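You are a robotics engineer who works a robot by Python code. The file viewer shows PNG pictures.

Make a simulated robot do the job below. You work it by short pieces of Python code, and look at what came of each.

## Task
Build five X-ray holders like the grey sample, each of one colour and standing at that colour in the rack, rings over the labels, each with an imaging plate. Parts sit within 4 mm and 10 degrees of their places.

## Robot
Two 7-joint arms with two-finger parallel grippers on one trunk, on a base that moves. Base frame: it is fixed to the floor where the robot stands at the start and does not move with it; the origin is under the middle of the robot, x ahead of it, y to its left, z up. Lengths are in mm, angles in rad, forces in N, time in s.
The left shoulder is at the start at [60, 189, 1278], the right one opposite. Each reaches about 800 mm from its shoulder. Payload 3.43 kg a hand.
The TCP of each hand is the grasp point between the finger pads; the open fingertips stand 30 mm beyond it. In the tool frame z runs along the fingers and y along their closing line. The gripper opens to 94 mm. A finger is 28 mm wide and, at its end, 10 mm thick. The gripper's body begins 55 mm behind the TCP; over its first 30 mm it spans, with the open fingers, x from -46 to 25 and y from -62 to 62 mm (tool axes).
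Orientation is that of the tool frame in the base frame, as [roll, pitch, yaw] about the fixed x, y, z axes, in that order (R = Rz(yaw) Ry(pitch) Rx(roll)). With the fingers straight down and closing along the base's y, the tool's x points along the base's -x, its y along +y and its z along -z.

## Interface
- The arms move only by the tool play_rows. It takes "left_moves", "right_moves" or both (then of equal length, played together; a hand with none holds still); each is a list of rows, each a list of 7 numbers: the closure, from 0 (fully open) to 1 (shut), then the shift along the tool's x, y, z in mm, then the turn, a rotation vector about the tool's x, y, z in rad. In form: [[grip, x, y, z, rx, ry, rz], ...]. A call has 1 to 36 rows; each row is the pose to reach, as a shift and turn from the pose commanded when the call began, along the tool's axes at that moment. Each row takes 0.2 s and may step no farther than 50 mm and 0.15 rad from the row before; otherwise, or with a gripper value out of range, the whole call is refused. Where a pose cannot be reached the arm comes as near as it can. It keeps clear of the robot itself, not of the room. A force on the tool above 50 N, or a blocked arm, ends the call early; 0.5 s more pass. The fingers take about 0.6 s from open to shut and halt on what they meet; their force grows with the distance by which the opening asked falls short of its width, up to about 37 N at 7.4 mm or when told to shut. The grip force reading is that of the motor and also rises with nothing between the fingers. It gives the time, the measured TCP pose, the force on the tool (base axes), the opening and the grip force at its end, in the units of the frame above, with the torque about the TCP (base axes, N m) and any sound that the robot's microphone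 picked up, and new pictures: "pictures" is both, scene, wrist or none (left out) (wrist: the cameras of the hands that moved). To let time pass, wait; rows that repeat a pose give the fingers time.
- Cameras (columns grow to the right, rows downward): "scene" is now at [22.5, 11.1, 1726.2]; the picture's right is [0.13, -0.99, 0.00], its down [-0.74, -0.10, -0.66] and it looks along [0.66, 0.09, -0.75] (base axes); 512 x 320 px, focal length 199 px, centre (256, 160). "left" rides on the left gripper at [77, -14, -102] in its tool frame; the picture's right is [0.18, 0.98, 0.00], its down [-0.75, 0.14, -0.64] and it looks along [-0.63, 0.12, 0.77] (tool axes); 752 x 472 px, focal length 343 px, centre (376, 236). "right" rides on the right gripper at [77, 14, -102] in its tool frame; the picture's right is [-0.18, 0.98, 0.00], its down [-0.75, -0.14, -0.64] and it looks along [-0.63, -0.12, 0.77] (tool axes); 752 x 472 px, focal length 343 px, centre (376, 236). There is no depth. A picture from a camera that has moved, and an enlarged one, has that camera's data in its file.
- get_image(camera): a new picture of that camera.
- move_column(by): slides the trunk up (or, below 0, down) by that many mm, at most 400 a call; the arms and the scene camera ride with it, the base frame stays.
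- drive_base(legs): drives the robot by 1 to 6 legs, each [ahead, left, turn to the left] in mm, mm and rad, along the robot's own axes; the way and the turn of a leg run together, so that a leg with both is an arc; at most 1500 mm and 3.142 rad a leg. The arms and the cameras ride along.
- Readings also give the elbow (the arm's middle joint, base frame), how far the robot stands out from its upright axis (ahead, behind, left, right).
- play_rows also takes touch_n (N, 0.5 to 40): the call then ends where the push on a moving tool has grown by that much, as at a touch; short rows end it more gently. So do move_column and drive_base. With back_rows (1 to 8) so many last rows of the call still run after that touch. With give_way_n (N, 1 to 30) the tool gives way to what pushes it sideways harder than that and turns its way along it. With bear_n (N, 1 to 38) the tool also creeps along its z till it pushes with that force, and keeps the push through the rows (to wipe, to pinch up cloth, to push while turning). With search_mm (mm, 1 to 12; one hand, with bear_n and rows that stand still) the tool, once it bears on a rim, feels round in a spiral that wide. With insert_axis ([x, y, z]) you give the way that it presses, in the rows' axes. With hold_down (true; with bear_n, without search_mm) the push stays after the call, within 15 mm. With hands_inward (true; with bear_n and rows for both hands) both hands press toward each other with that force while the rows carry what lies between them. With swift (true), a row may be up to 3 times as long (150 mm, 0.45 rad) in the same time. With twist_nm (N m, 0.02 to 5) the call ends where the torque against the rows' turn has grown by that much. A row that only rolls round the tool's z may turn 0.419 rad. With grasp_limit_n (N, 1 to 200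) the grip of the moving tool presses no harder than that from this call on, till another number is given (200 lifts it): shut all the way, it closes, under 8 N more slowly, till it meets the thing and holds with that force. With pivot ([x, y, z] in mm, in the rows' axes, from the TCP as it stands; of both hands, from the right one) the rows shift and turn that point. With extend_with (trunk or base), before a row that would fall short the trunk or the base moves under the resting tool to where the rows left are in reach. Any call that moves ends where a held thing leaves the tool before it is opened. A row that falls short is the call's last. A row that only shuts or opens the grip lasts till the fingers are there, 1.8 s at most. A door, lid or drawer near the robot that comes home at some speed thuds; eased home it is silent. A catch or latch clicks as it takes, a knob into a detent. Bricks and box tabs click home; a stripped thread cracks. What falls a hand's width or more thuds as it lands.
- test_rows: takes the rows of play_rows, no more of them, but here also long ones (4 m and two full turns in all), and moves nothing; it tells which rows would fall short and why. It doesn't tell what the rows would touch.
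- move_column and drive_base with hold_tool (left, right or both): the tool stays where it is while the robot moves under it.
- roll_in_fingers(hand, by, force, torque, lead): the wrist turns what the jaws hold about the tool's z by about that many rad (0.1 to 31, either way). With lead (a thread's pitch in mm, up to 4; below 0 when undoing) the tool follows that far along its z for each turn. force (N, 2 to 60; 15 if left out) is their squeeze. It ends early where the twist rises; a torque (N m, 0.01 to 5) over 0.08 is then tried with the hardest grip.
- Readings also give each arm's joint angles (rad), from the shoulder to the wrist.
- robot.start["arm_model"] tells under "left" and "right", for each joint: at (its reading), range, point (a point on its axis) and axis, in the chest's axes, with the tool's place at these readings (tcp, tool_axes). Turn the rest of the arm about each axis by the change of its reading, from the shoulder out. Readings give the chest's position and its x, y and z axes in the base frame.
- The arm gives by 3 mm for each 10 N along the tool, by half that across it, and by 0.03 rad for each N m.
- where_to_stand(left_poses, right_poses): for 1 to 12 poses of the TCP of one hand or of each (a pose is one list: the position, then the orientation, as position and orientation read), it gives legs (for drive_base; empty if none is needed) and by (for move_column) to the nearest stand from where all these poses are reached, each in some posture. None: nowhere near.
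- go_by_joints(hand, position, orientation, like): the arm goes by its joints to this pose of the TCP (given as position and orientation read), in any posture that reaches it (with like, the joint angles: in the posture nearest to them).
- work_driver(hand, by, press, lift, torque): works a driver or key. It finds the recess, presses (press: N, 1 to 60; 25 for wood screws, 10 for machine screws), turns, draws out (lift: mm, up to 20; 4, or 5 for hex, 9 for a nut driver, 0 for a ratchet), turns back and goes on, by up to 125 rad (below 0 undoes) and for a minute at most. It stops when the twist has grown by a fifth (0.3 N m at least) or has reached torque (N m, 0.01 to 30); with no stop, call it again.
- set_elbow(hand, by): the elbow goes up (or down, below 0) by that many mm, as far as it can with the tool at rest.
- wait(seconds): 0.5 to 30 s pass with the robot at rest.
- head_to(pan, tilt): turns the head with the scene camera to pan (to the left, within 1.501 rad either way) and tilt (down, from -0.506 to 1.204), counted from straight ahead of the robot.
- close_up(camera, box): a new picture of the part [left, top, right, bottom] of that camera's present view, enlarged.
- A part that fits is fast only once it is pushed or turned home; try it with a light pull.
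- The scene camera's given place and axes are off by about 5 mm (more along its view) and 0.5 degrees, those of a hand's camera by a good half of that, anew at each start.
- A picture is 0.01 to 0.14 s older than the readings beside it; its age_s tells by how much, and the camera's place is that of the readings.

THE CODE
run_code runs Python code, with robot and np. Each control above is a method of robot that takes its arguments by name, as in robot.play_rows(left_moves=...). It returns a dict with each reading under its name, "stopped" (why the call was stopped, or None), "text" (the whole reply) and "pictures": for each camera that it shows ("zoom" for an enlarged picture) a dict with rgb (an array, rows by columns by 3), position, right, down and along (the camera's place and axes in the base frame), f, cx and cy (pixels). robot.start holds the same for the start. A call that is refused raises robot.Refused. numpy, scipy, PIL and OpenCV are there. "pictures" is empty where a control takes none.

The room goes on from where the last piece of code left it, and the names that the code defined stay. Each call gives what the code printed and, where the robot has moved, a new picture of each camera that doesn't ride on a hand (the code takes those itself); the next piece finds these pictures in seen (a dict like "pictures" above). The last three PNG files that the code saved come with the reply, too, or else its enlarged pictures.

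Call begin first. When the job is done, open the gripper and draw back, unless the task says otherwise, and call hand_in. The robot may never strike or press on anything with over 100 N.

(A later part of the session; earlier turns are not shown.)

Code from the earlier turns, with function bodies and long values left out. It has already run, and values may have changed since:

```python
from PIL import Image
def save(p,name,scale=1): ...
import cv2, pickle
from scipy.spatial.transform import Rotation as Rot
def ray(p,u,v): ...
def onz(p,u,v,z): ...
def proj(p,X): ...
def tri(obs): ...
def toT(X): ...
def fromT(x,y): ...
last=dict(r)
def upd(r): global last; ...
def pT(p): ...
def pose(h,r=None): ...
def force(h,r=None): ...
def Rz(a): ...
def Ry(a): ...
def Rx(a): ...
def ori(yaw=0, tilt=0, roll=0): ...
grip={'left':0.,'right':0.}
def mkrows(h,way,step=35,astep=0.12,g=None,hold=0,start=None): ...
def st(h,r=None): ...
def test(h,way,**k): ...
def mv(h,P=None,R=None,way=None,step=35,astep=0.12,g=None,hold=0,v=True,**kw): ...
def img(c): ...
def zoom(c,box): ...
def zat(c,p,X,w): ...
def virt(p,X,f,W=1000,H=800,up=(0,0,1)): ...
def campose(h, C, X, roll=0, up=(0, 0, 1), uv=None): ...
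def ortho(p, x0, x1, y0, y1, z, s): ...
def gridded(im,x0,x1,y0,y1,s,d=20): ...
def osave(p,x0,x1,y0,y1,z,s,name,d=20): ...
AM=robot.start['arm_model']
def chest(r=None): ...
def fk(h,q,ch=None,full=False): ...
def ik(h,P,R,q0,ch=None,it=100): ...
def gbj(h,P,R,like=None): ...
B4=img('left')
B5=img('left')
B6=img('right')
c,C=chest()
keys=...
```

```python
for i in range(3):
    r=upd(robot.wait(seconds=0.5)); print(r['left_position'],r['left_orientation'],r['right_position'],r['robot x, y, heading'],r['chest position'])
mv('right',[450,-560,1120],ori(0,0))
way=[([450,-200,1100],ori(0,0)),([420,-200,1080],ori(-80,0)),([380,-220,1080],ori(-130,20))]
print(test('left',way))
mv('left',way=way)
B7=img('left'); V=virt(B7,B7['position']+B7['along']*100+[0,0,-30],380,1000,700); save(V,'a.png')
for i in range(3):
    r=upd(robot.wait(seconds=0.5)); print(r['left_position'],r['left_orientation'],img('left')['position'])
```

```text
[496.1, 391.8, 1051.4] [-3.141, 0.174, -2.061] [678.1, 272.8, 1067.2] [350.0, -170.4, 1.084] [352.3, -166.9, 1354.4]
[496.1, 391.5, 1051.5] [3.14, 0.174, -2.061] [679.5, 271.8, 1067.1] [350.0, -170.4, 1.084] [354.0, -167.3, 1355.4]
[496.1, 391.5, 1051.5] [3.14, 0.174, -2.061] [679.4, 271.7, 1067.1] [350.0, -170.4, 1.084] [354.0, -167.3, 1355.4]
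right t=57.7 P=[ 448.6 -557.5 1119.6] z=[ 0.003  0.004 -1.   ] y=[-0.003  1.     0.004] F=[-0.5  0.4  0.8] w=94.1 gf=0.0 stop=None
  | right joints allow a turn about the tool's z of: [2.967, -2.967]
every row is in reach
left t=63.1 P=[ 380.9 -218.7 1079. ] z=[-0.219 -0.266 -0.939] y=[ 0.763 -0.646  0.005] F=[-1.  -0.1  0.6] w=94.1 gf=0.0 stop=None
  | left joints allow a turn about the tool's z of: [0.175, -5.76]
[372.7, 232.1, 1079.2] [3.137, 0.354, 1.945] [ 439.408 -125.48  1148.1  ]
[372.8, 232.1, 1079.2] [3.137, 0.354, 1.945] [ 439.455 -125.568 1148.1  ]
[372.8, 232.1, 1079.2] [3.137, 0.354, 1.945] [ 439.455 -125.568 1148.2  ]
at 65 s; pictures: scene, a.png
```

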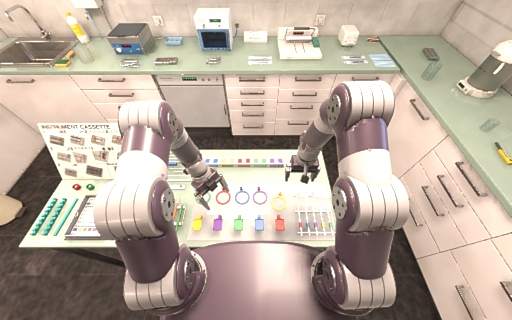

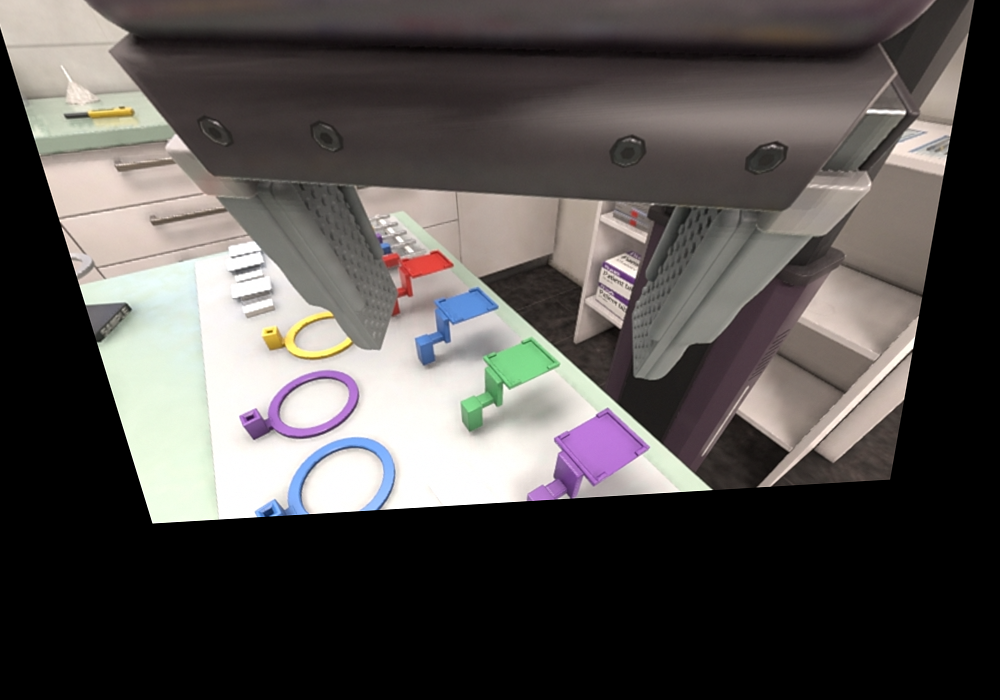

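```python
def ony(p,u,v,y):
    o,d=ray(p,u,v); return o+d*(y-o[1])/d[1]
for uv in [(610,390),(650,210),(700,400),(840,255)]:
    print(uv,[np.round(ony(V,*uv,y)) for y in(-320,-389,-460)])
print(onz(V,700,480,885),onz(V,500,300,885))
mv('left',[380,-220,1080],ori(-135,45)); upd(robot.wait(seconds=1))
B7=img('left'); V=virt(B7,B7['position']+B7['along']*100+[0,0,-30],380,1000,700); save(V,'a.png')
```

```text
(610, 390) [array([ 154., -320.,  788.]), array([  52., -389.,  659.]), array([ -52., -460.,  527.])]
(650, 210) [array([ 172., -320., 1021.]), array([  77., -389.,  975.]), array([ -21., -460.,  929.])]
(700, 400) [array([-138., -320.,  581.]), array([-344., -389.,  378.]), array([-556., -460.,  170.])]
(840, 255) [array([-395., -320.,  814.]), array([-693., -389.,  695.]), array([-1000.,  -460.,   572.])]
[ 237.515 -167.473  885.   ] [ 240.679 -440.749  885.   ]
left t=65.8 P=[ 379.6 -220.4 1080. ] z=[-0.449 -0.46  -0.766] y=[ 0.718 -0.696 -0.002] F=[ 0.1 -0.2 -0.2] w=94.1 gf=0.0 stop=None
  | left hand out of reach, approached as far as the arm can: row 4 (row 4: joint 6 at its end (1 is at the shoulder); short by 0.0 mm and 0.087 rad) / left joints allow a turn about the tool's z of: [0.0, -5.934]
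at 67 s; pictures: scene, a.png
```

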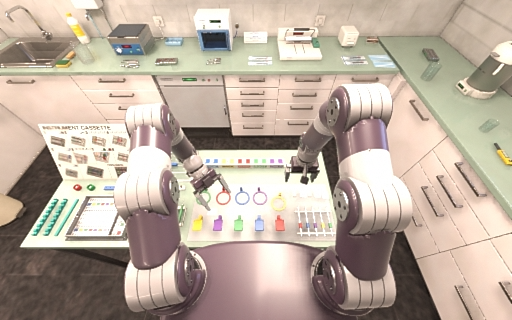

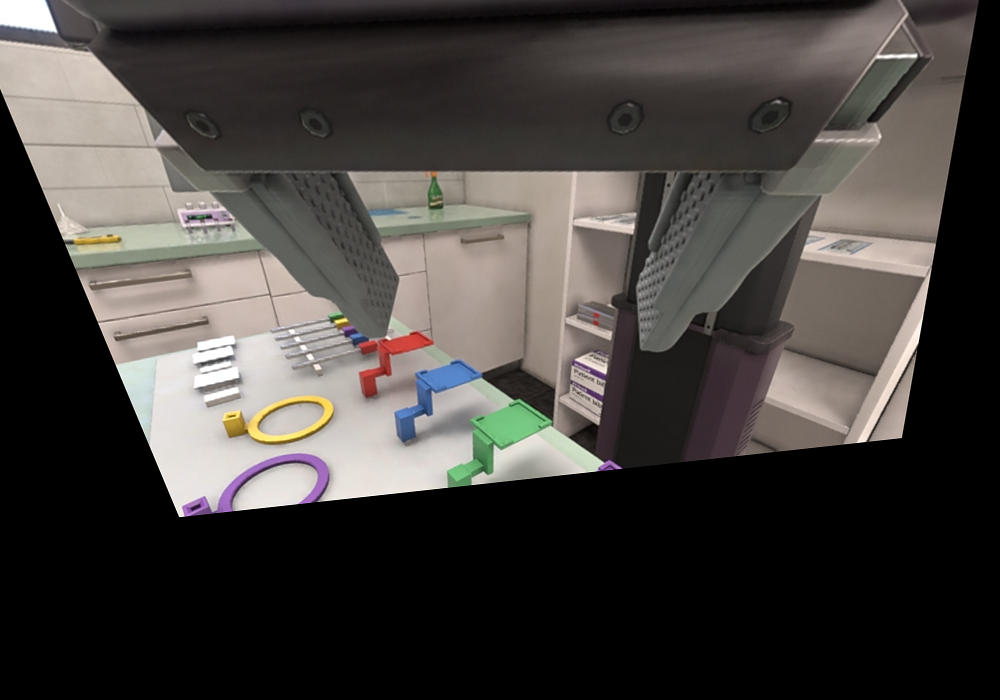

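```python
print(ony(V,650,400,-389))
mv('left',way=[([380,-200,1100],ori(-80,0)),([400,-190,1130],ori(0,0))])
mv('right',[400,-580,1130],ori(0,0))
r=upd(robot.drive_base(legs=[[125,0,0]])); print(r['stopped'],r['robot x, y, heading'],r['stands out'])
upd(robot.wait(seconds=1.5)); print(st('left'),st('right'),chest()[0])
r=robot.head_to(pan=0,tilt=1.05)
```

```text
[ -57.083 -389.     757.459]
left t=71.6 P=[ 400.7 -191.5 1130. ] z=[-0.001 -0.005 -1.   ] y=[-0.007  1.    -0.005] F=[-1.3  0.   0. ] w=94.1 gf=0.2 stop=None
  | left joints allow a turn about the tool's z of: [2.967, -2.967]
right t=72.5 P=[ 398.7 -579.  1133.8] z=[ 0.002 -0.003 -1.   ] y=[ 0.006  1.    -0.003] F=[-0.6  0.3  0.2] w=94.1 gf=0.2 stop=None
  | right joints allow a turn about the tool's z of: [2.967, -2.967]
None [409.6, -60.9, 1.082] [432.0, 261.0, 263.0, 260.0]
left t=75.9 P=[ 524.7 -190.6 1129.8] z=[-0.001 -0.007 -1.   ] y=[-0.002  1.    -0.007] F=[ 0.  -0.2  0.3] w=94.1 gf=0.0 stop=None right t=75.9 P=[ 523.  -577.6 1133.4] z=[-0.002 -0.004 -1.   ] y=[ 0.007  1.    -0.004] F=[ 0.5 -0.2 -0.3] w=94.1 gf=0.1 stop=None [ 143.017 -389.218 1361.6  ]
at 77 s; pictures: scene
```

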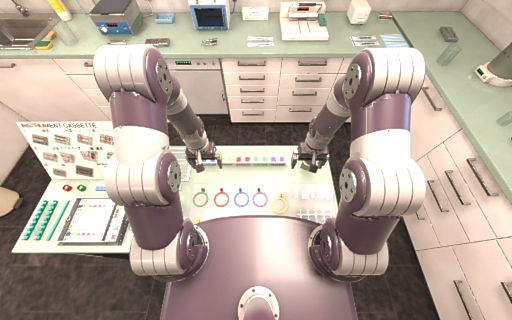

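```python
def settle(s=1.0): return upd(robot.wait(seconds=s))
def imgr(c):
    p=img(c); p['h']=c; return p
cal={'left':[],'right':[]}
mv('right',[420,-640,1130],ori(0,0),v=False)
for P,R in [([600,-260,1050],ori(0,10)),([650,-300,1070],ori(0,-8)),([657,-290,1060],ori(-75,0)),([660,-300,1010],ori(-100,15)),([620,-220,1120],ori(-30,5)),([640,-330,1060],ori(65,0)),([580,-300,1000],ori(20,30))]:
    t=test('left',[(P,R)])
    if 'every' not in t: print(P,t); continue
    mv('left',P,R,v=False); settle(1.5); cal['left'].append(imgr('left')); print(st('left'))
mv('left',[450,-130,1130],ori(0,0))
ims=[cv2.resize(p['rgb'],(500,314)) for p in cal['left']]
while len(ims)%3: ims.append(ims[0]*0)
Image.fromarray(np.vstack([np.hstack(ims[i:i+3]) for i in range(0,len(ims),3)])).save('a.png')
```

```text
| right joints allow a turn about the tool's z of: [6.109, -5.585]
  | left joints allow a turn about the tool's z of: [4.189, -2.618]
left t=81.1 P=[ 602.5 -259.8 1048.7] z=[ 0.173  0.003 -0.985] y=[-0.     1.     0.003] F=[-0.2  0.7 -0.5] w=94.1 gf=0.1 stop=None
  | left joints allow a turn about the tool's z of: [3.142, -2.793]
left t=83.8 P=[ 647.1 -299.5 1069.9] z=[-0.136 -0.002 -0.991] y=[ 0.     1.    -0.002] F=[-0.6  0.3  0.4] w=94.1 gf=0.1 stop=None
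  | left joints allow a turn about the tool's z of: [1.92, -4.014]
left t=87.9 P=[ 658.  -290.8 1060.9] z=[-0.003 -0.001 -1.   ] y=[ 0.965  0.261 -0.004] F=[-0.4  0.   1.2] w=94.1 gf=0.0 stop=None
  | left joints allow a turn about the tool's z of: [0.873, -5.061]
left t=90.8 P=[ 658.6 -301.2 1010.8] z=[-0.047 -0.251 -0.967] y=[ 0.984 -0.18  -0.002] F=[0.9 0.  1.1] w=94.1 gf=0.1 stop=None
  | left joints allow a turn about the tool's z of: [2.269, -3.491]
left t=94.8 P=[ 619.4 -216.2 1119.3] z=[ 0.079 -0.044 -0.996] y=[0.494 0.87  0.001] F=[-0.1 -0.4  0. ] w=94.1 gf=0.1 stop=None
  | left joints allow a turn about the tool's z of: [4.363, -1.571]
left t=99.8 P=[ 641.1 -335.7 1059.2] z=[-0.002  0.002 -1.   ] y=[-0.905  0.425  0.003] F=[-0.  -0.8 -0.2] w=94.1 gf=0.0 stop=None
  | left joints allow a turn about the tool's z of: [6.283, -0.698]
left t=103.3 P=[ 578.7 -295.4 1001. ] z=[ 0.468  0.166 -0.868] y=[-0.338  0.941 -0.002] F=[-0.3  0.4  0.8] w=94.1 gf=0.0 stop=None
left t=105.8 P=[ 448.2 -133.1 1129.4] z=[ 0.015 -0.017 -1.   ] y=[ 0.004  1.    -0.017] F=[0.4 0.7 0.1] w=94.1 gf=0.1 stop=None
  | left joints allow a turn about the tool's z of: [0.0, 0.0]
at 106 s; pictures: scene, a.png
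```

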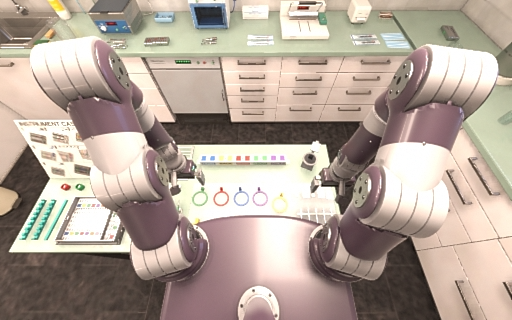

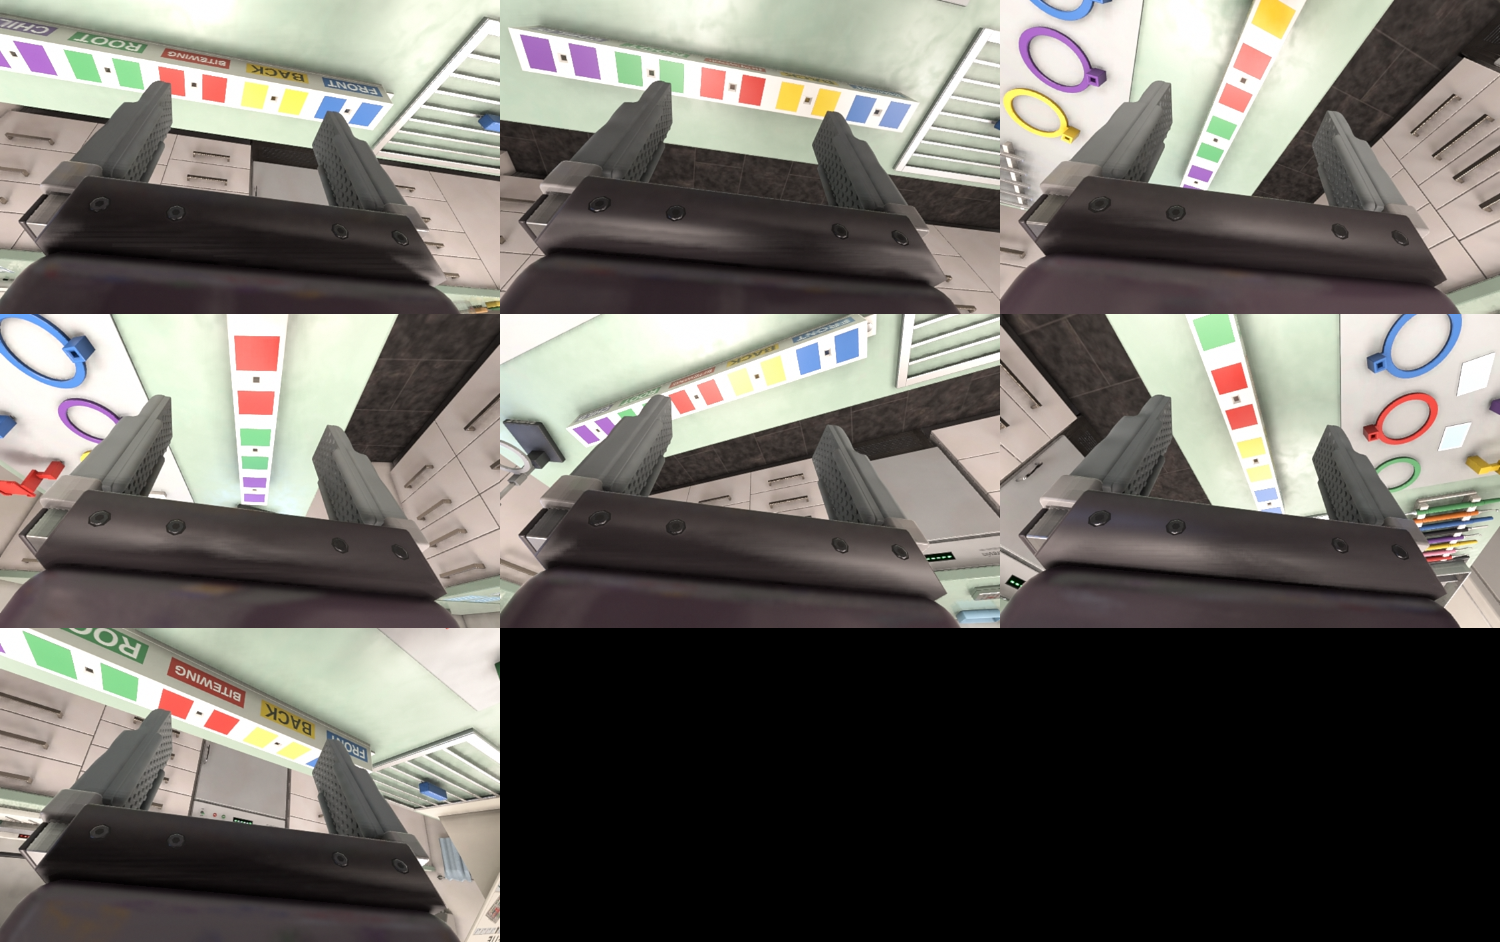

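```python
def st(h,r=None):
    r=r or last
    P,R=pose(h,r)
    return f"{h} t={r['time']} P={np.round(P,1)} z={np.round(R[:,2],3)} y={np.round(R[:,1],3)} F={np.round(force(h,r),1)} w={r[h+'_gripper_width']} gf={r[h+'_gripper_force']} q={np.round(r[h+'_joint angles'],2).tolist()} stop={r['stopped']}"
def mv(h,P=None,R=None,way=None,step=35,astep=0.12,g=None,hold=0,v=True,**kw):
    way=way or [(P,R)]
    rows=mkrows(h,way,step,astep,g,hold)
    if len(rows)>36: raise Exception('too many rows %d'%len(rows))
    if g is not None: grip[h]=g
    r=upd(robot.play_rows(**{h+'_moves':rows},**kw))
    if v or r['stopped']: print(st(h))
    extra=[l for l in r['text'].split('\n') if not l.startswith(('time','left_','right_','trunk t','robot x','stands','chest','head pan')) and 'joints allow' not in l]
    if extra: print('  |',' / '.join(extra))
    return r
print(st('left'));print(st('right'))
for P,R in [([530,-500,1130],ori(0,0)),([600,-420,1050],ori(0,10)),([650,-400,1070],ori(0,-8)),([657,-380,1060],ori(75,0)),([660,-370,1010],ori(100,15)),([620,-400,1120],ori(30,5)),([640,-350,1060],ori(-65,0)),([580,-370,1000],ori(-20,30))]:
    t=test('right',[(P,R)])
    if 'every' not in t: print(P,t); continue
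    mv('right',P,R,v=False); settle(1.5); cal['right'].append(imgr('right')); print(st('right'))
mv('right',[520,-540,1110],ori(0,0))
ims=[cv2.resize(p['rgb'],(500,314)) for p in cal['right']]
while len(ims)%3: ims.append(ims[0]*0)
Image.fromarray(np.vstack([np.hstack(ims[i:i+3]) for i in range(0,len(ims),3)])).save('a.png')
```

```text
left t=105.8 P=[ 448.2 -133.1 1129.4] z=[ 0.015 -0.017 -1.   ] y=[ 0.004  1.    -0.017] F=[0.4 0.7 0.1] w=94.1 gf=0.1 q=[0.28, 0.64, -0.15, 2.58, -2.86, -0.06, 2.57] stop=None
right t=105.8 P=[ 420.3 -638.6 1128.9] z=[ 0.002  0.002 -1.   ] y=[-0.002  1.     0.002] F=[-0.4 -0.   0.1] w=94.1 gf=0.0 q=[0.28, 0.3, 0.39, 2.4, 0.03, 0.05, -0.3] stop=None
right t=109.4 P=[ 530.7 -498.2 1131.3] z=[ 0.002  0.002 -1.   ] y=[-0.002  1.     0.002] F=[-0.2 -0.   0.3] w=94.1 gf=0.1 q=[-0.23, 0.51, 0.25, 2.04, -0.0, 0.34, 0.24] stop=None
right t=112.3 P=[ 600.  -421.3 1047. ] z=[ 0.167 -0.004 -0.986] y=[ 0.008  1.    -0.003] F=[ 0.5 -0.3 -0.3] w=94.1 gf=0.0 q=[-0.4, 0.81, 0.34, 1.67, -0.38, 0.19, 0.79] stop=None
right t=114.9 P=[ 648.7 -399.8 1069.7] z=[-0.133 -0.004 -0.991] y=[-0.004  1.    -0.004] F=[-0.2  0.2  0. ] w=94.1 gf=0.1 q=[-0.36, 1.1, 0.05, 1.27, 0.06, 0.84, 0.32] stop=None
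right t=119.7 P=[ 658.7 -382.5 1062.1] z=[-0.004  0.001 -1.   ] y=[-0.967  0.255  0.005] F=[ 0.2 -0.4  0.4] w=94.1 gf=0.1 q=[-0.4, 1.06, 0.11, 1.3, 0.0, 0.68, -0.91] stop=None
right t=122.6 P=[ 657.8 -370.5 1008.9] z=[-0.036  0.258 -0.966] y=[-0.985 -0.17  -0.008] F=[ 0.8 -0.8  0.5] w=94.1 gf=0.1 q=[-0.32, 1.16, 0.18, 1.21, 0.48, 0.59, -1.82] stop=None
right t=126.7 P=[ 621.2 -399.9 1121.8] z=[ 0.069  0.039 -0.997] y=[-0.5    0.866 -0.001] F=[-0.1  0.3  0.9] w=94.1 gf=0.1 q=[-0.39, 0.76, 0.16, 1.63, 0.02, 0.51, -0.14] stop=None
right t=131.5 P=[ 639.8 -349.6 1059.4] z=[-0.003  0.001 -1.   ] y=[ 0.905  0.424 -0.003] F=[-0.8 -0.4  0.7] w=94.1 gf=0.0 q=[-0.48, 1.05, 0.12, 1.3, 0.0, 0.66, 1.61] stop=None
right t=134.9 P=[ 579.9 -368.9  999.5] z=[ 0.468 -0.171 -0.867] y=[0.348 0.938 0.002] F=[ 0.4  0.2 -0.4] w=94.1 gf=0.0 q=[-0.71, 0.81, 0.74, 1.36, -1.64, 0.46, 2.66] stop=None
right t=137.9 P=[ 522.3 -536.8 1108.7] z=[ 0.003 -0.    -1.   ] y=[-0.006  1.    -0.   ] F=[-0.2  0.2  0. ] w=94.1 gf=0.0 q=[-0.12, 0.57, 0.22, 2.12, -0.0, 0.22, 0.12] stop=None
at 138 s; pictures: scene, a.png
```

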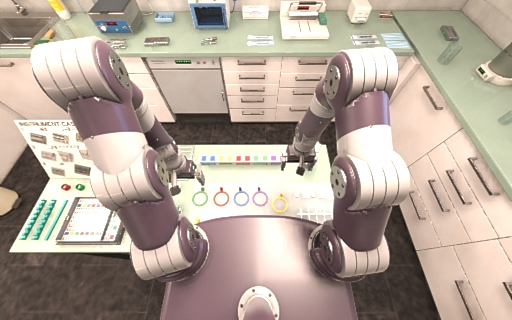

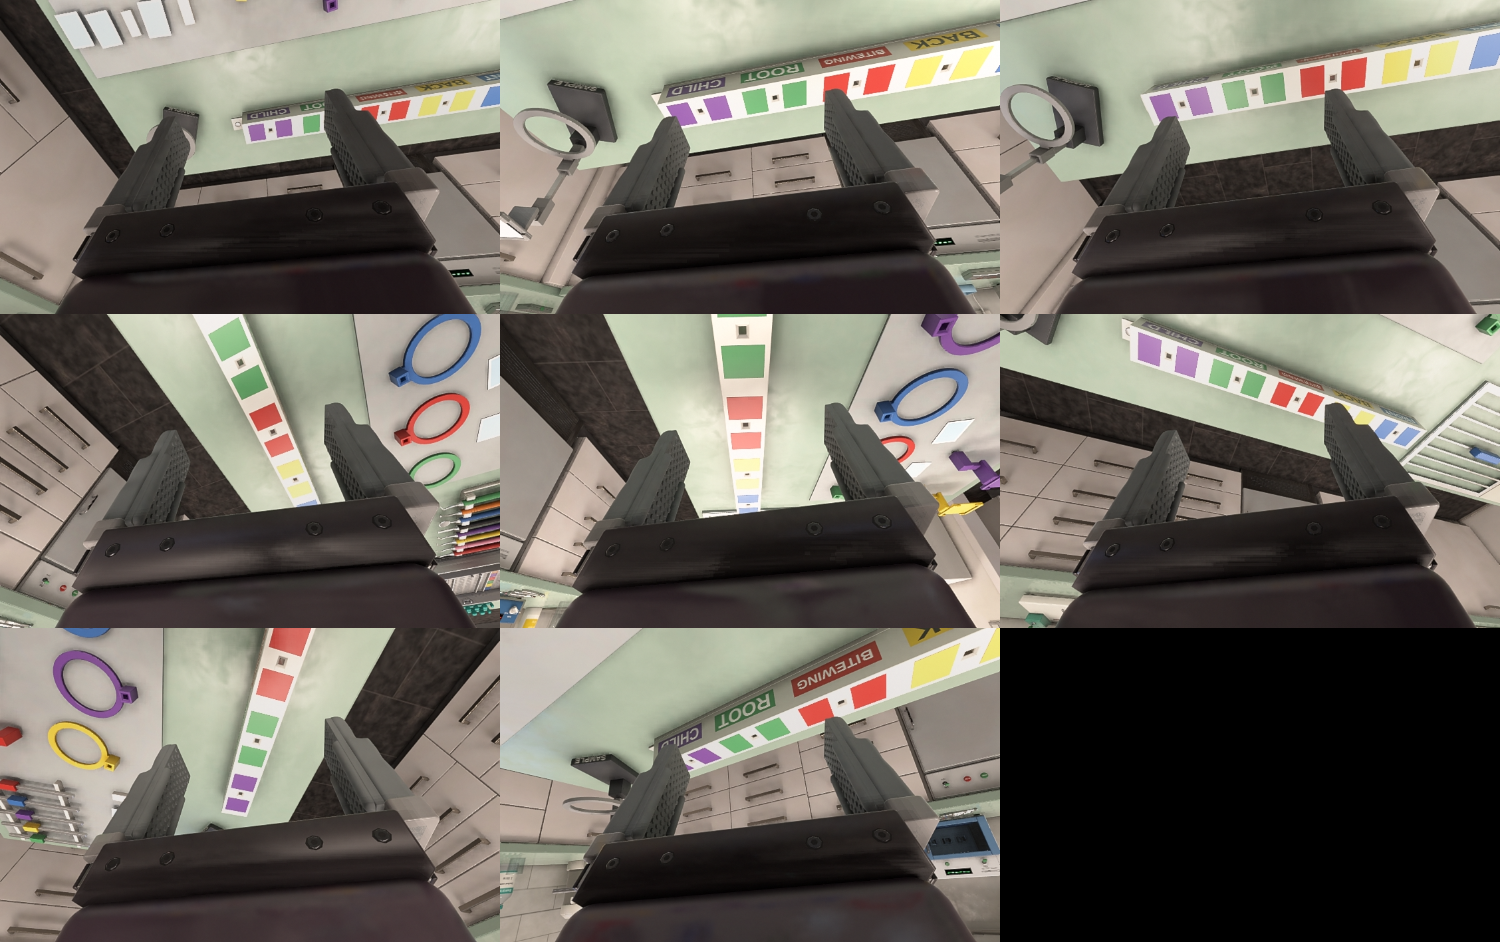

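```python
allv=cal['left']+cal['right']
rows=[ortho(p,630,690,-550,-80,921,3) for p in allv]
Image.fromarray(np.vstack([r[20:-20] for r in rows])).save('a.png')
```

```text
at 138 s; pictures: none, as the robot has not moved
```

View /workdir/runs/start0/a.png

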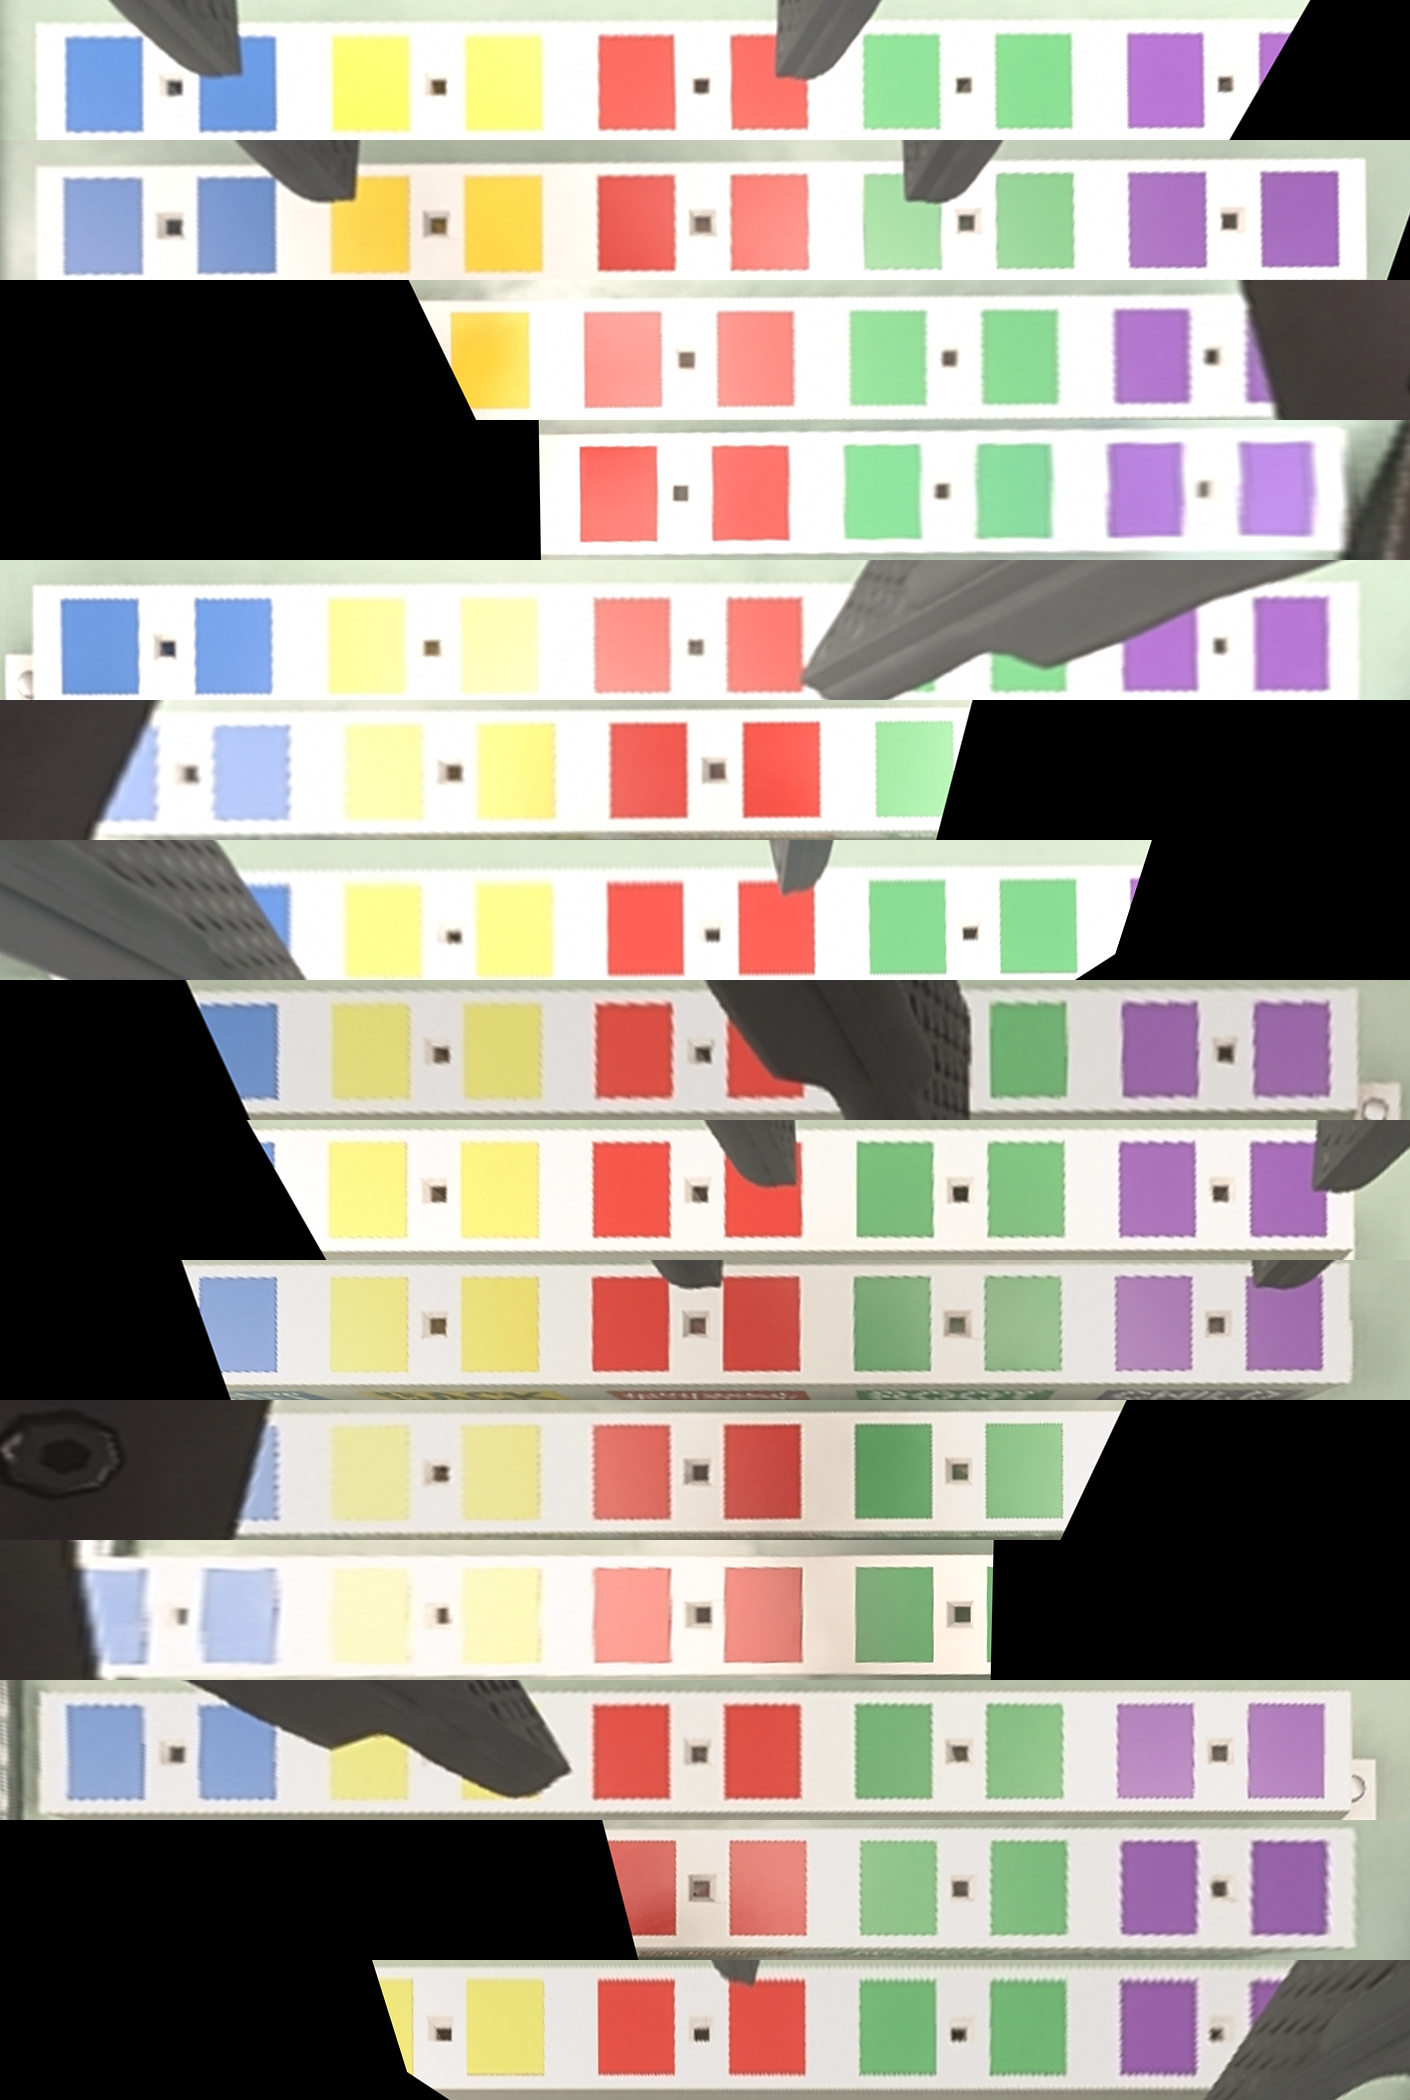

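```python
from scipy.optimize import least_squares
from scipy import ndimage as ndi
def patches(p,z=921):
    s=4;x0,x1,y0,y1=625,695,-550,-80
    im=ortho(p,x0,x1,y0,y1,z,s).astype(float)
    ch=im.max(2)-im.min(2); out={}
    lab,n=ndi.label(ndi.binary_opening(ch>38,iterations=2))
    for i in range(1,n+1):
        m=lab==i
        if m.sum()<600*s*s or m.sum()>950*s*s: continue
        core=ndi.binary_erosion(m,iterations=6); dil=ndi.binary_dilation(m,iterations=5)
        idx=ndi.distance_transform_edt(~core,return_distances=False,return_indices=True)
        m2=dil&(ch>0.5*(ch[idx[0],idx[1]]+10))
        ring=ndi.binary_dilation(m,iterations=8)&~dil
        if (im[ring].mean(1)<140).mean()>0.004: continue
        vv,uu=np.nonzero(m2); X=np.array([x1-(vv.mean()+.5)/s,y1-(uu.mean()+.5)/s,z])
        k=int(round((-X[1]-116)/43.7))
        out[k]=proj(p,X)
    return out
obs=[(i,k,uv) for i,p in enumerate(allv) for k,uv in patches(p).items()]
print(len(obs))
def corr(p,c):
    A=np.array([p['right'],p['down'],p['along']]).T
    U,_,Vt=np.linalg.svd(A);A=U@Vt
    q=dict(p); q['position']=p['position']+A@c[:3]; B=A@Rot.from_rotvec(np.array(c[3:6])/1000).as_matrix()
    q['right'],q['down'],q['along']=B.T
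    if len(c)>6: q['f']=p['f']*(1+c[6]/1000)
    return q
def model(x):
    cx,cy,cz,a,pitch,d=x[14:20]
    return np.array([[cx,cy,cz]+np.array([np.sin(a/1000),-np.cos(a/1000),0])*((k//2-2)*pitch+(k%2-.5)*d) for k in range(10)])
def res(x,fw=1):
    M=model(x); cs={'left':x[:7],'right':x[7:14]}
    q=[corr(p,cs[p['h']]) for p in allv]
    return np.r_[np.concatenate([proj(q[i],M[k])-uv for i,k,uv in obs]),x[:3]/10,x[7:10]/10,x[6]*fw,x[13]*fw]
for fw in(0.001,10):
    sol=least_squares(res,np.r_[np.zeros(14),657,-314,921,0,87,44],args=(fw,),loss='soft_l1',f_scale=0.5)
    e=res(sol.x)[:2*len(obs)].reshape(-1,2); print(sol.x,np.sqrt((e**2).mean()))
for i in range(len(allv)): 
    m=[j for j,o in enumerate(obs) if o[0]==i]; print(i,len(m),e[m].mean(0),e[m].std(0))
```

```text
83
[   2.383    1.091    5.315   -3.11    -7.819    1.142    0.439   -0.652   -2.586   -2.396   -6.263   -1.923   -1.004    2.509  659.654 -313.322
  919.735    0.479   87.88    44.05 ] 0.6294756708188385
[   2.383    1.116    5.364   -3.135   -7.883    1.274    0.      -0.514   -2.716   -1.88    -6.83    -2.464   -1.074    0.     659.648 -313.329
  919.757    0.364   87.892   44.053] 0.6339194937572444
0 7 [-0.69  -0.913] [0.119 0.13 ]
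1 7 [-0.405  0.201] [0.176 0.222]
2 5 [0.38  0.038] [0.1   0.085]
3 6 [-0.158 -0.099] [0.072 0.067]
4 6 [0.603 0.02 ] [0.502 0.14 ]
5 5 [1.138 0.627] [0.108 0.139]
6 5 [0.216 0.141] [0.224 0.231]
7 4 [ 0.354 -0.008] [0.073 0.224]
8 6 [-0.597  0.701] [0.559 0.322]
9 5 [-1.058 -1.357] [0.621 0.082]
10 6 [ 0.43  -0.272] [0.215 0.066]
11 5 [-0.489  0.117] [0.092 0.437]
12 7 [-0.077  0.197] [0.17  0.083]
13 5 [0.303 0.248] [0.059 0.173]
14 4 [ 1.28  -0.314] [0.91  0.068]
at 138 s; pictures: none, as the robot has not moved
```

```python
CAL={'left':sol.x[:6].copy(),'right':sol.x[7:13].copy()}
HOLE={c:np.array([659.65,-313.33+87.9*(2-i),919.76]) for i,c in enumerate(['blue','yellow','red','green','purple'])}
def fixp(p,c):
    q=pT(p)
    if c in CAL: q=corr(q,CAL[c])
    q['h']=c; return q
def img(c): return fixp(robot.get_image(camera=c)['pictures'][c],c)
def zoom(c,box):
    r=robot.close_up(camera=c,box=[int(round(b)) for b in box]); return fixp(r['pictures']['zoom'],c)
def qn(h,P,R): return ik(h,P,R,AM[h]['at'])[0]
gbj('left',[500,-200,1150],ori(0,0),qn('left',[500,-200,1150],ori(0,0)))
mv('left',[560,-280,1020],ori(0,0),g=0.75)
way=[([540,-500,1080],ori(70,0)),([545,-440,1030],ori(85,40))]
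print(test('right',way)); mv('right',way=way); settle(1.5)
A=img('right'); PL,RL=pose('left'); z=zat('right',A,PL,260); V=virt(z,PL,2200,1000,900); save(V,'a.png'); Vf1=V;PL1=PL
print(st('left'))
```

```text
left t=141.4 P=[ 499.  -199.5 1150.7] z=[-0.001  0.001 -1.   ] y=[-0.001  1.     0.001] F=[ 0.3 -0.8 -0.4] w=94.1 gf=0.1 q=[0.0, 0.74, -0.48, 2.56, 0.0, 0.31, -0.0] stop=None [0.0, 0.74, -0.475, 2.564, 0.0, 0.309, -0.005]
left t=142.9 P=[ 560.5 -278.7 1019.7] z=[-0.001  0.005 -1.   ] y=[-0.005  1.     0.005] F=[-0.4  0.6 -0.1] w=23.0 gf=0.2 q=[-0.22, 1.2, -0.38, 2.16, -0.02, 0.17, 0.24] stop=None
every row is in reach
right t=147.6 P=[ 544.1 -440.7 1032.4] z=[ 0.053  0.642 -0.765] y=[-0.997  0.083  0.   ] F=[-0.2 -0.8 -1.2] w=94.1 gf=0.0 q=[-0.01, 0.69, 0.75, 1.58, 1.53, 0.7, -2.96] stop=None
left t=149.1 P=[ 560.2 -278.4 1019.5] z=[ 0.004  0.004 -1.   ] y=[-0.003  1.     0.004] F=[-0.4  0.  -0.5] w=23.0 gf=0.0 q=[-0.22, 1.2, -0.38, 2.16, -0.01, 0.16, 0.23] stop=None
at 149 s; pictures: scene, a.png
```

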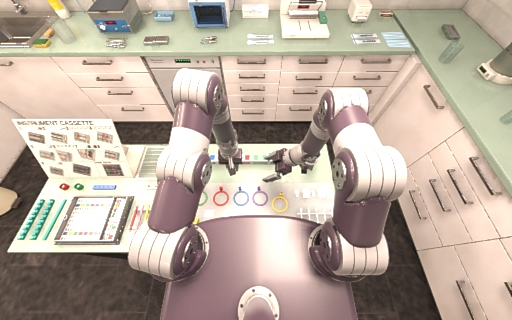

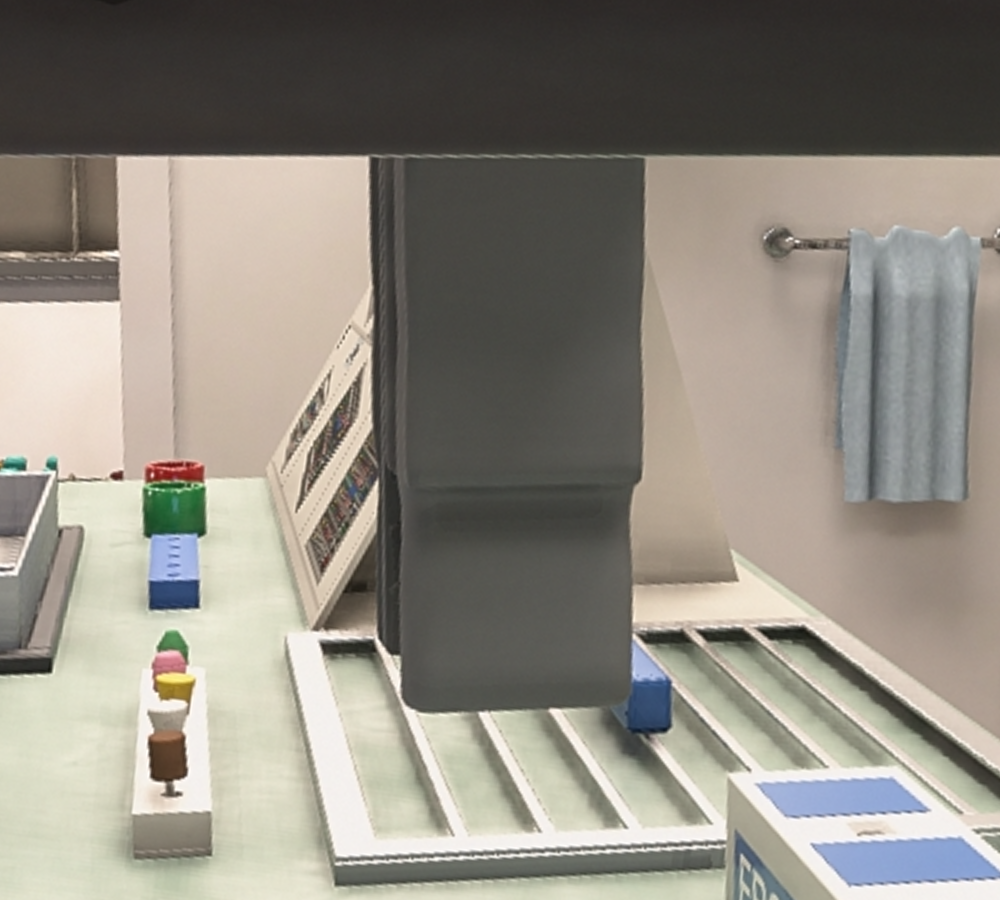

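```python
print([ony(V,u,v,PL[1]-16)-PL for u,v in[(402,690),(632,690),(515,712),(515,485)]])
mv('left',[560,-280,1020],ori(-90,0)); settle(1.5)
A=img('right'); PL,RL=pose('left'); z=zat('right',A,PL,260); V=virt(z,PL,2200,1000,900); save(V,'a.png'); Vf2=V
print(st('left'))
```

```text
[array([-14.875, -16.   , -28.357]), array([ 14.867, -16.   , -29.392]), array([ -0.375, -16.   , -31.742]), array([ -0.401, -16.   ,  -2.383])]
left t=152.2 P=[ 560.7 -282.2 1019.9] z=[-0.007 -0.004 -1.   ] y=[ 1.    -0.001 -0.007] F=[ 0.3 -0.8  0.4] w=23.0 gf=0.2 q=[-0.22, 1.16, -0.31, 2.11, 0.03, 0.18, -1.38] stop=None
left t=153.7 P=[ 560.5 -282.1 1019.8] z=[-0.008 -0.004 -1.   ] y=[ 1.     0.002 -0.008] F=[ 0.7 -0.2 -0.8] w=23.0 gf=0.1 q=[-0.22, 1.16, -0.31, 2.11, 0.03, 0.18, -1.38] stop=None
at 154 s; pictures: scene, a.png
```

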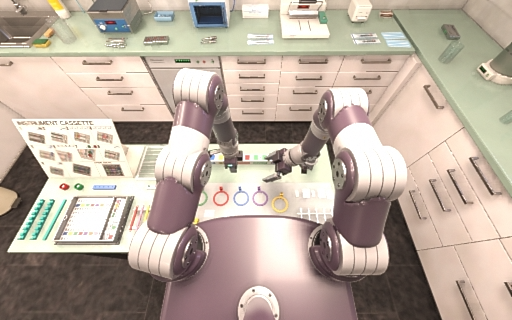

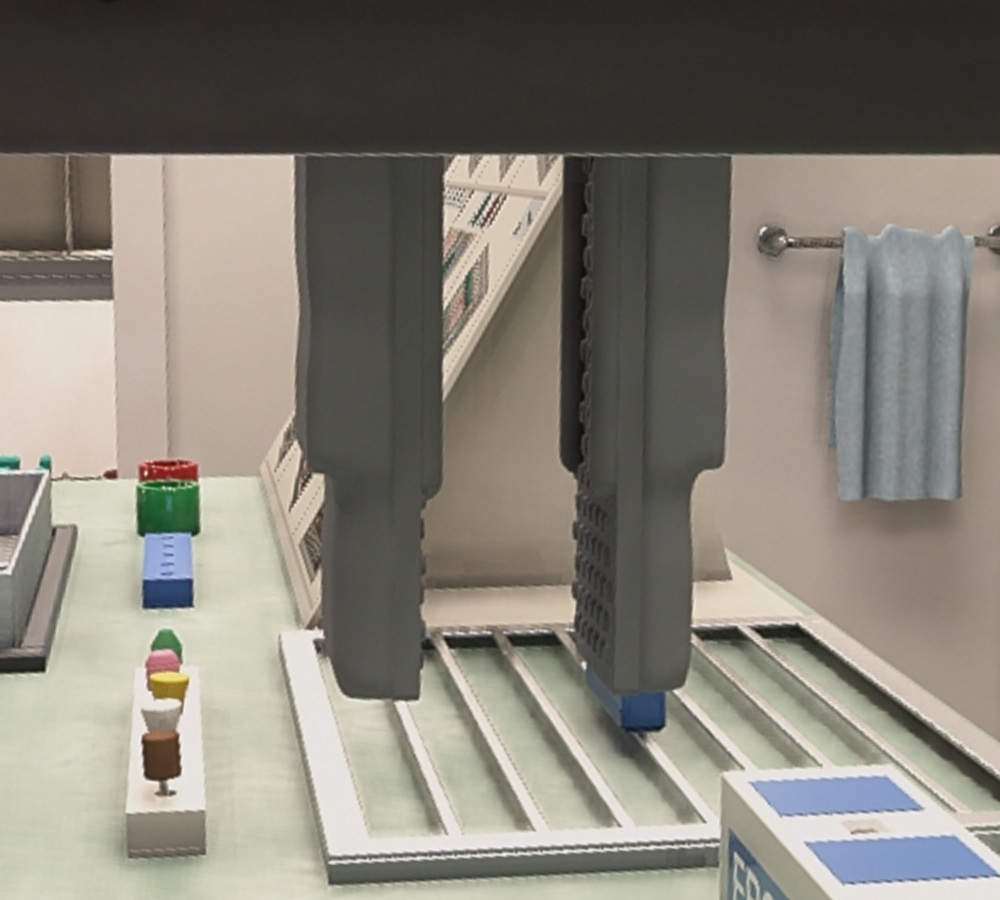

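```python
print([ony(V,u,v,PL[1]-14)-PL for u,v in[(328,650),(420,690),(615,690),(690,650),(380,698)]])
mv('left',way=[([540,-230,1080],ori(-45,0)),([520,-150,1120],ori(0,0))])
mv('right',way=[([530,-500,1070],ori(70,0)),([480,-600,1080],ori(0,-10)),([400,-640,1030],ori(0,-35))]); settle(1.5)
C1=img('right'); C1z=zat('right',C1,[345,-645,895],380); osave(C1z,260,430,-740,-560,895,6,'a.png',10)
```

```text
[array([-23.828, -14.   , -22.977]), array([-12.276, -14.   , -28.511]), array([ 12.809, -14.   , -29.403]), array([ 22.578, -14.   , -24.499]), array([-17.347, -14.   , -29.362])]
left t=157.3 P=[ 520.4 -149.4 1119.6] z=[ 0.004 -0.001 -1.   ] y=[ 0.009  1.    -0.001] F=[-0.8  0.  -0.4] w=23.0 gf=0.0 q=[0.16, 0.78, -0.27, 2.38, 0.0, 0.26, -0.17] stop=None
right t=162.2 P=[ 396.3 -642.3 1026.8] z=[-0.569  0.008 -0.822] y=[0.008 1.    0.004] F=[ 0.5 -0.2  0.3] w=94.1 gf=0.1 q=[0.21, 1.07, -0.02, 2.14, -0.21, 0.55, 0.02] stop=None
at 164 s; pictures: scene, a.png
```

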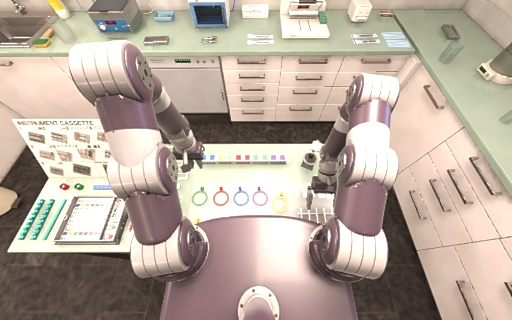

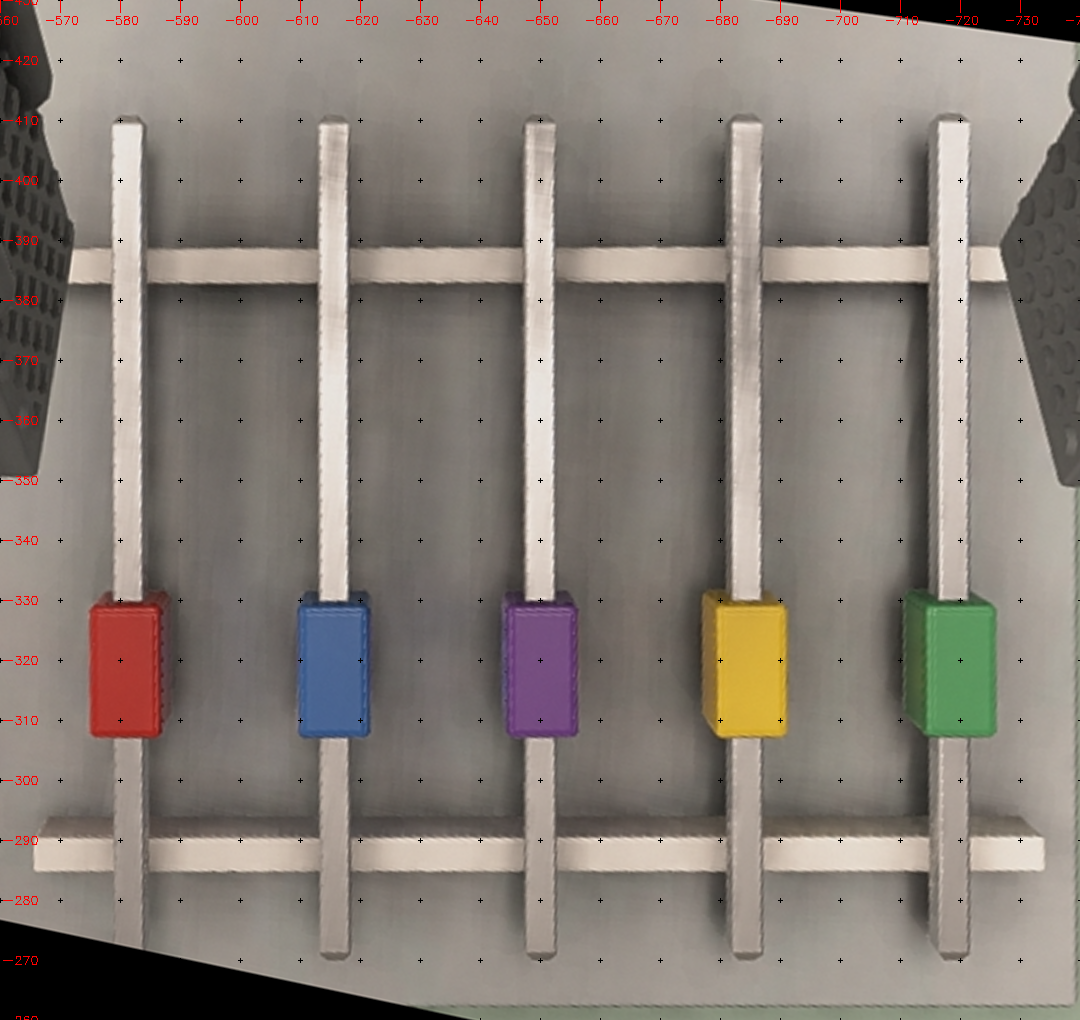

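```python
way=[([390,-720,1020],ori(30,-10)),([380,-760,975],ori(90,15))]
print(test('right',way)); mv('right',way=way); settle(1.5)
C2=img('right'); C2z=zat('right',C2,[375,-690,895],520); V=virt(C2z,[375,-690,895],1100,1400,700); save(V,'a.png'); C2v=V
```

```text
every row is in reach
right t=167.5 P=[ 382.7 -758.5  977.4] z=[ 0.004  0.257 -0.966] y=[-1.     0.001 -0.003] F=[0.4 0.5 0.7] w=94.1 gf=0.0 q=[0.92, 0.5, 1.08, 1.47, -2.63, -0.33, 0.15] stop=None
at 169 s; pictures: scene, a.png
```

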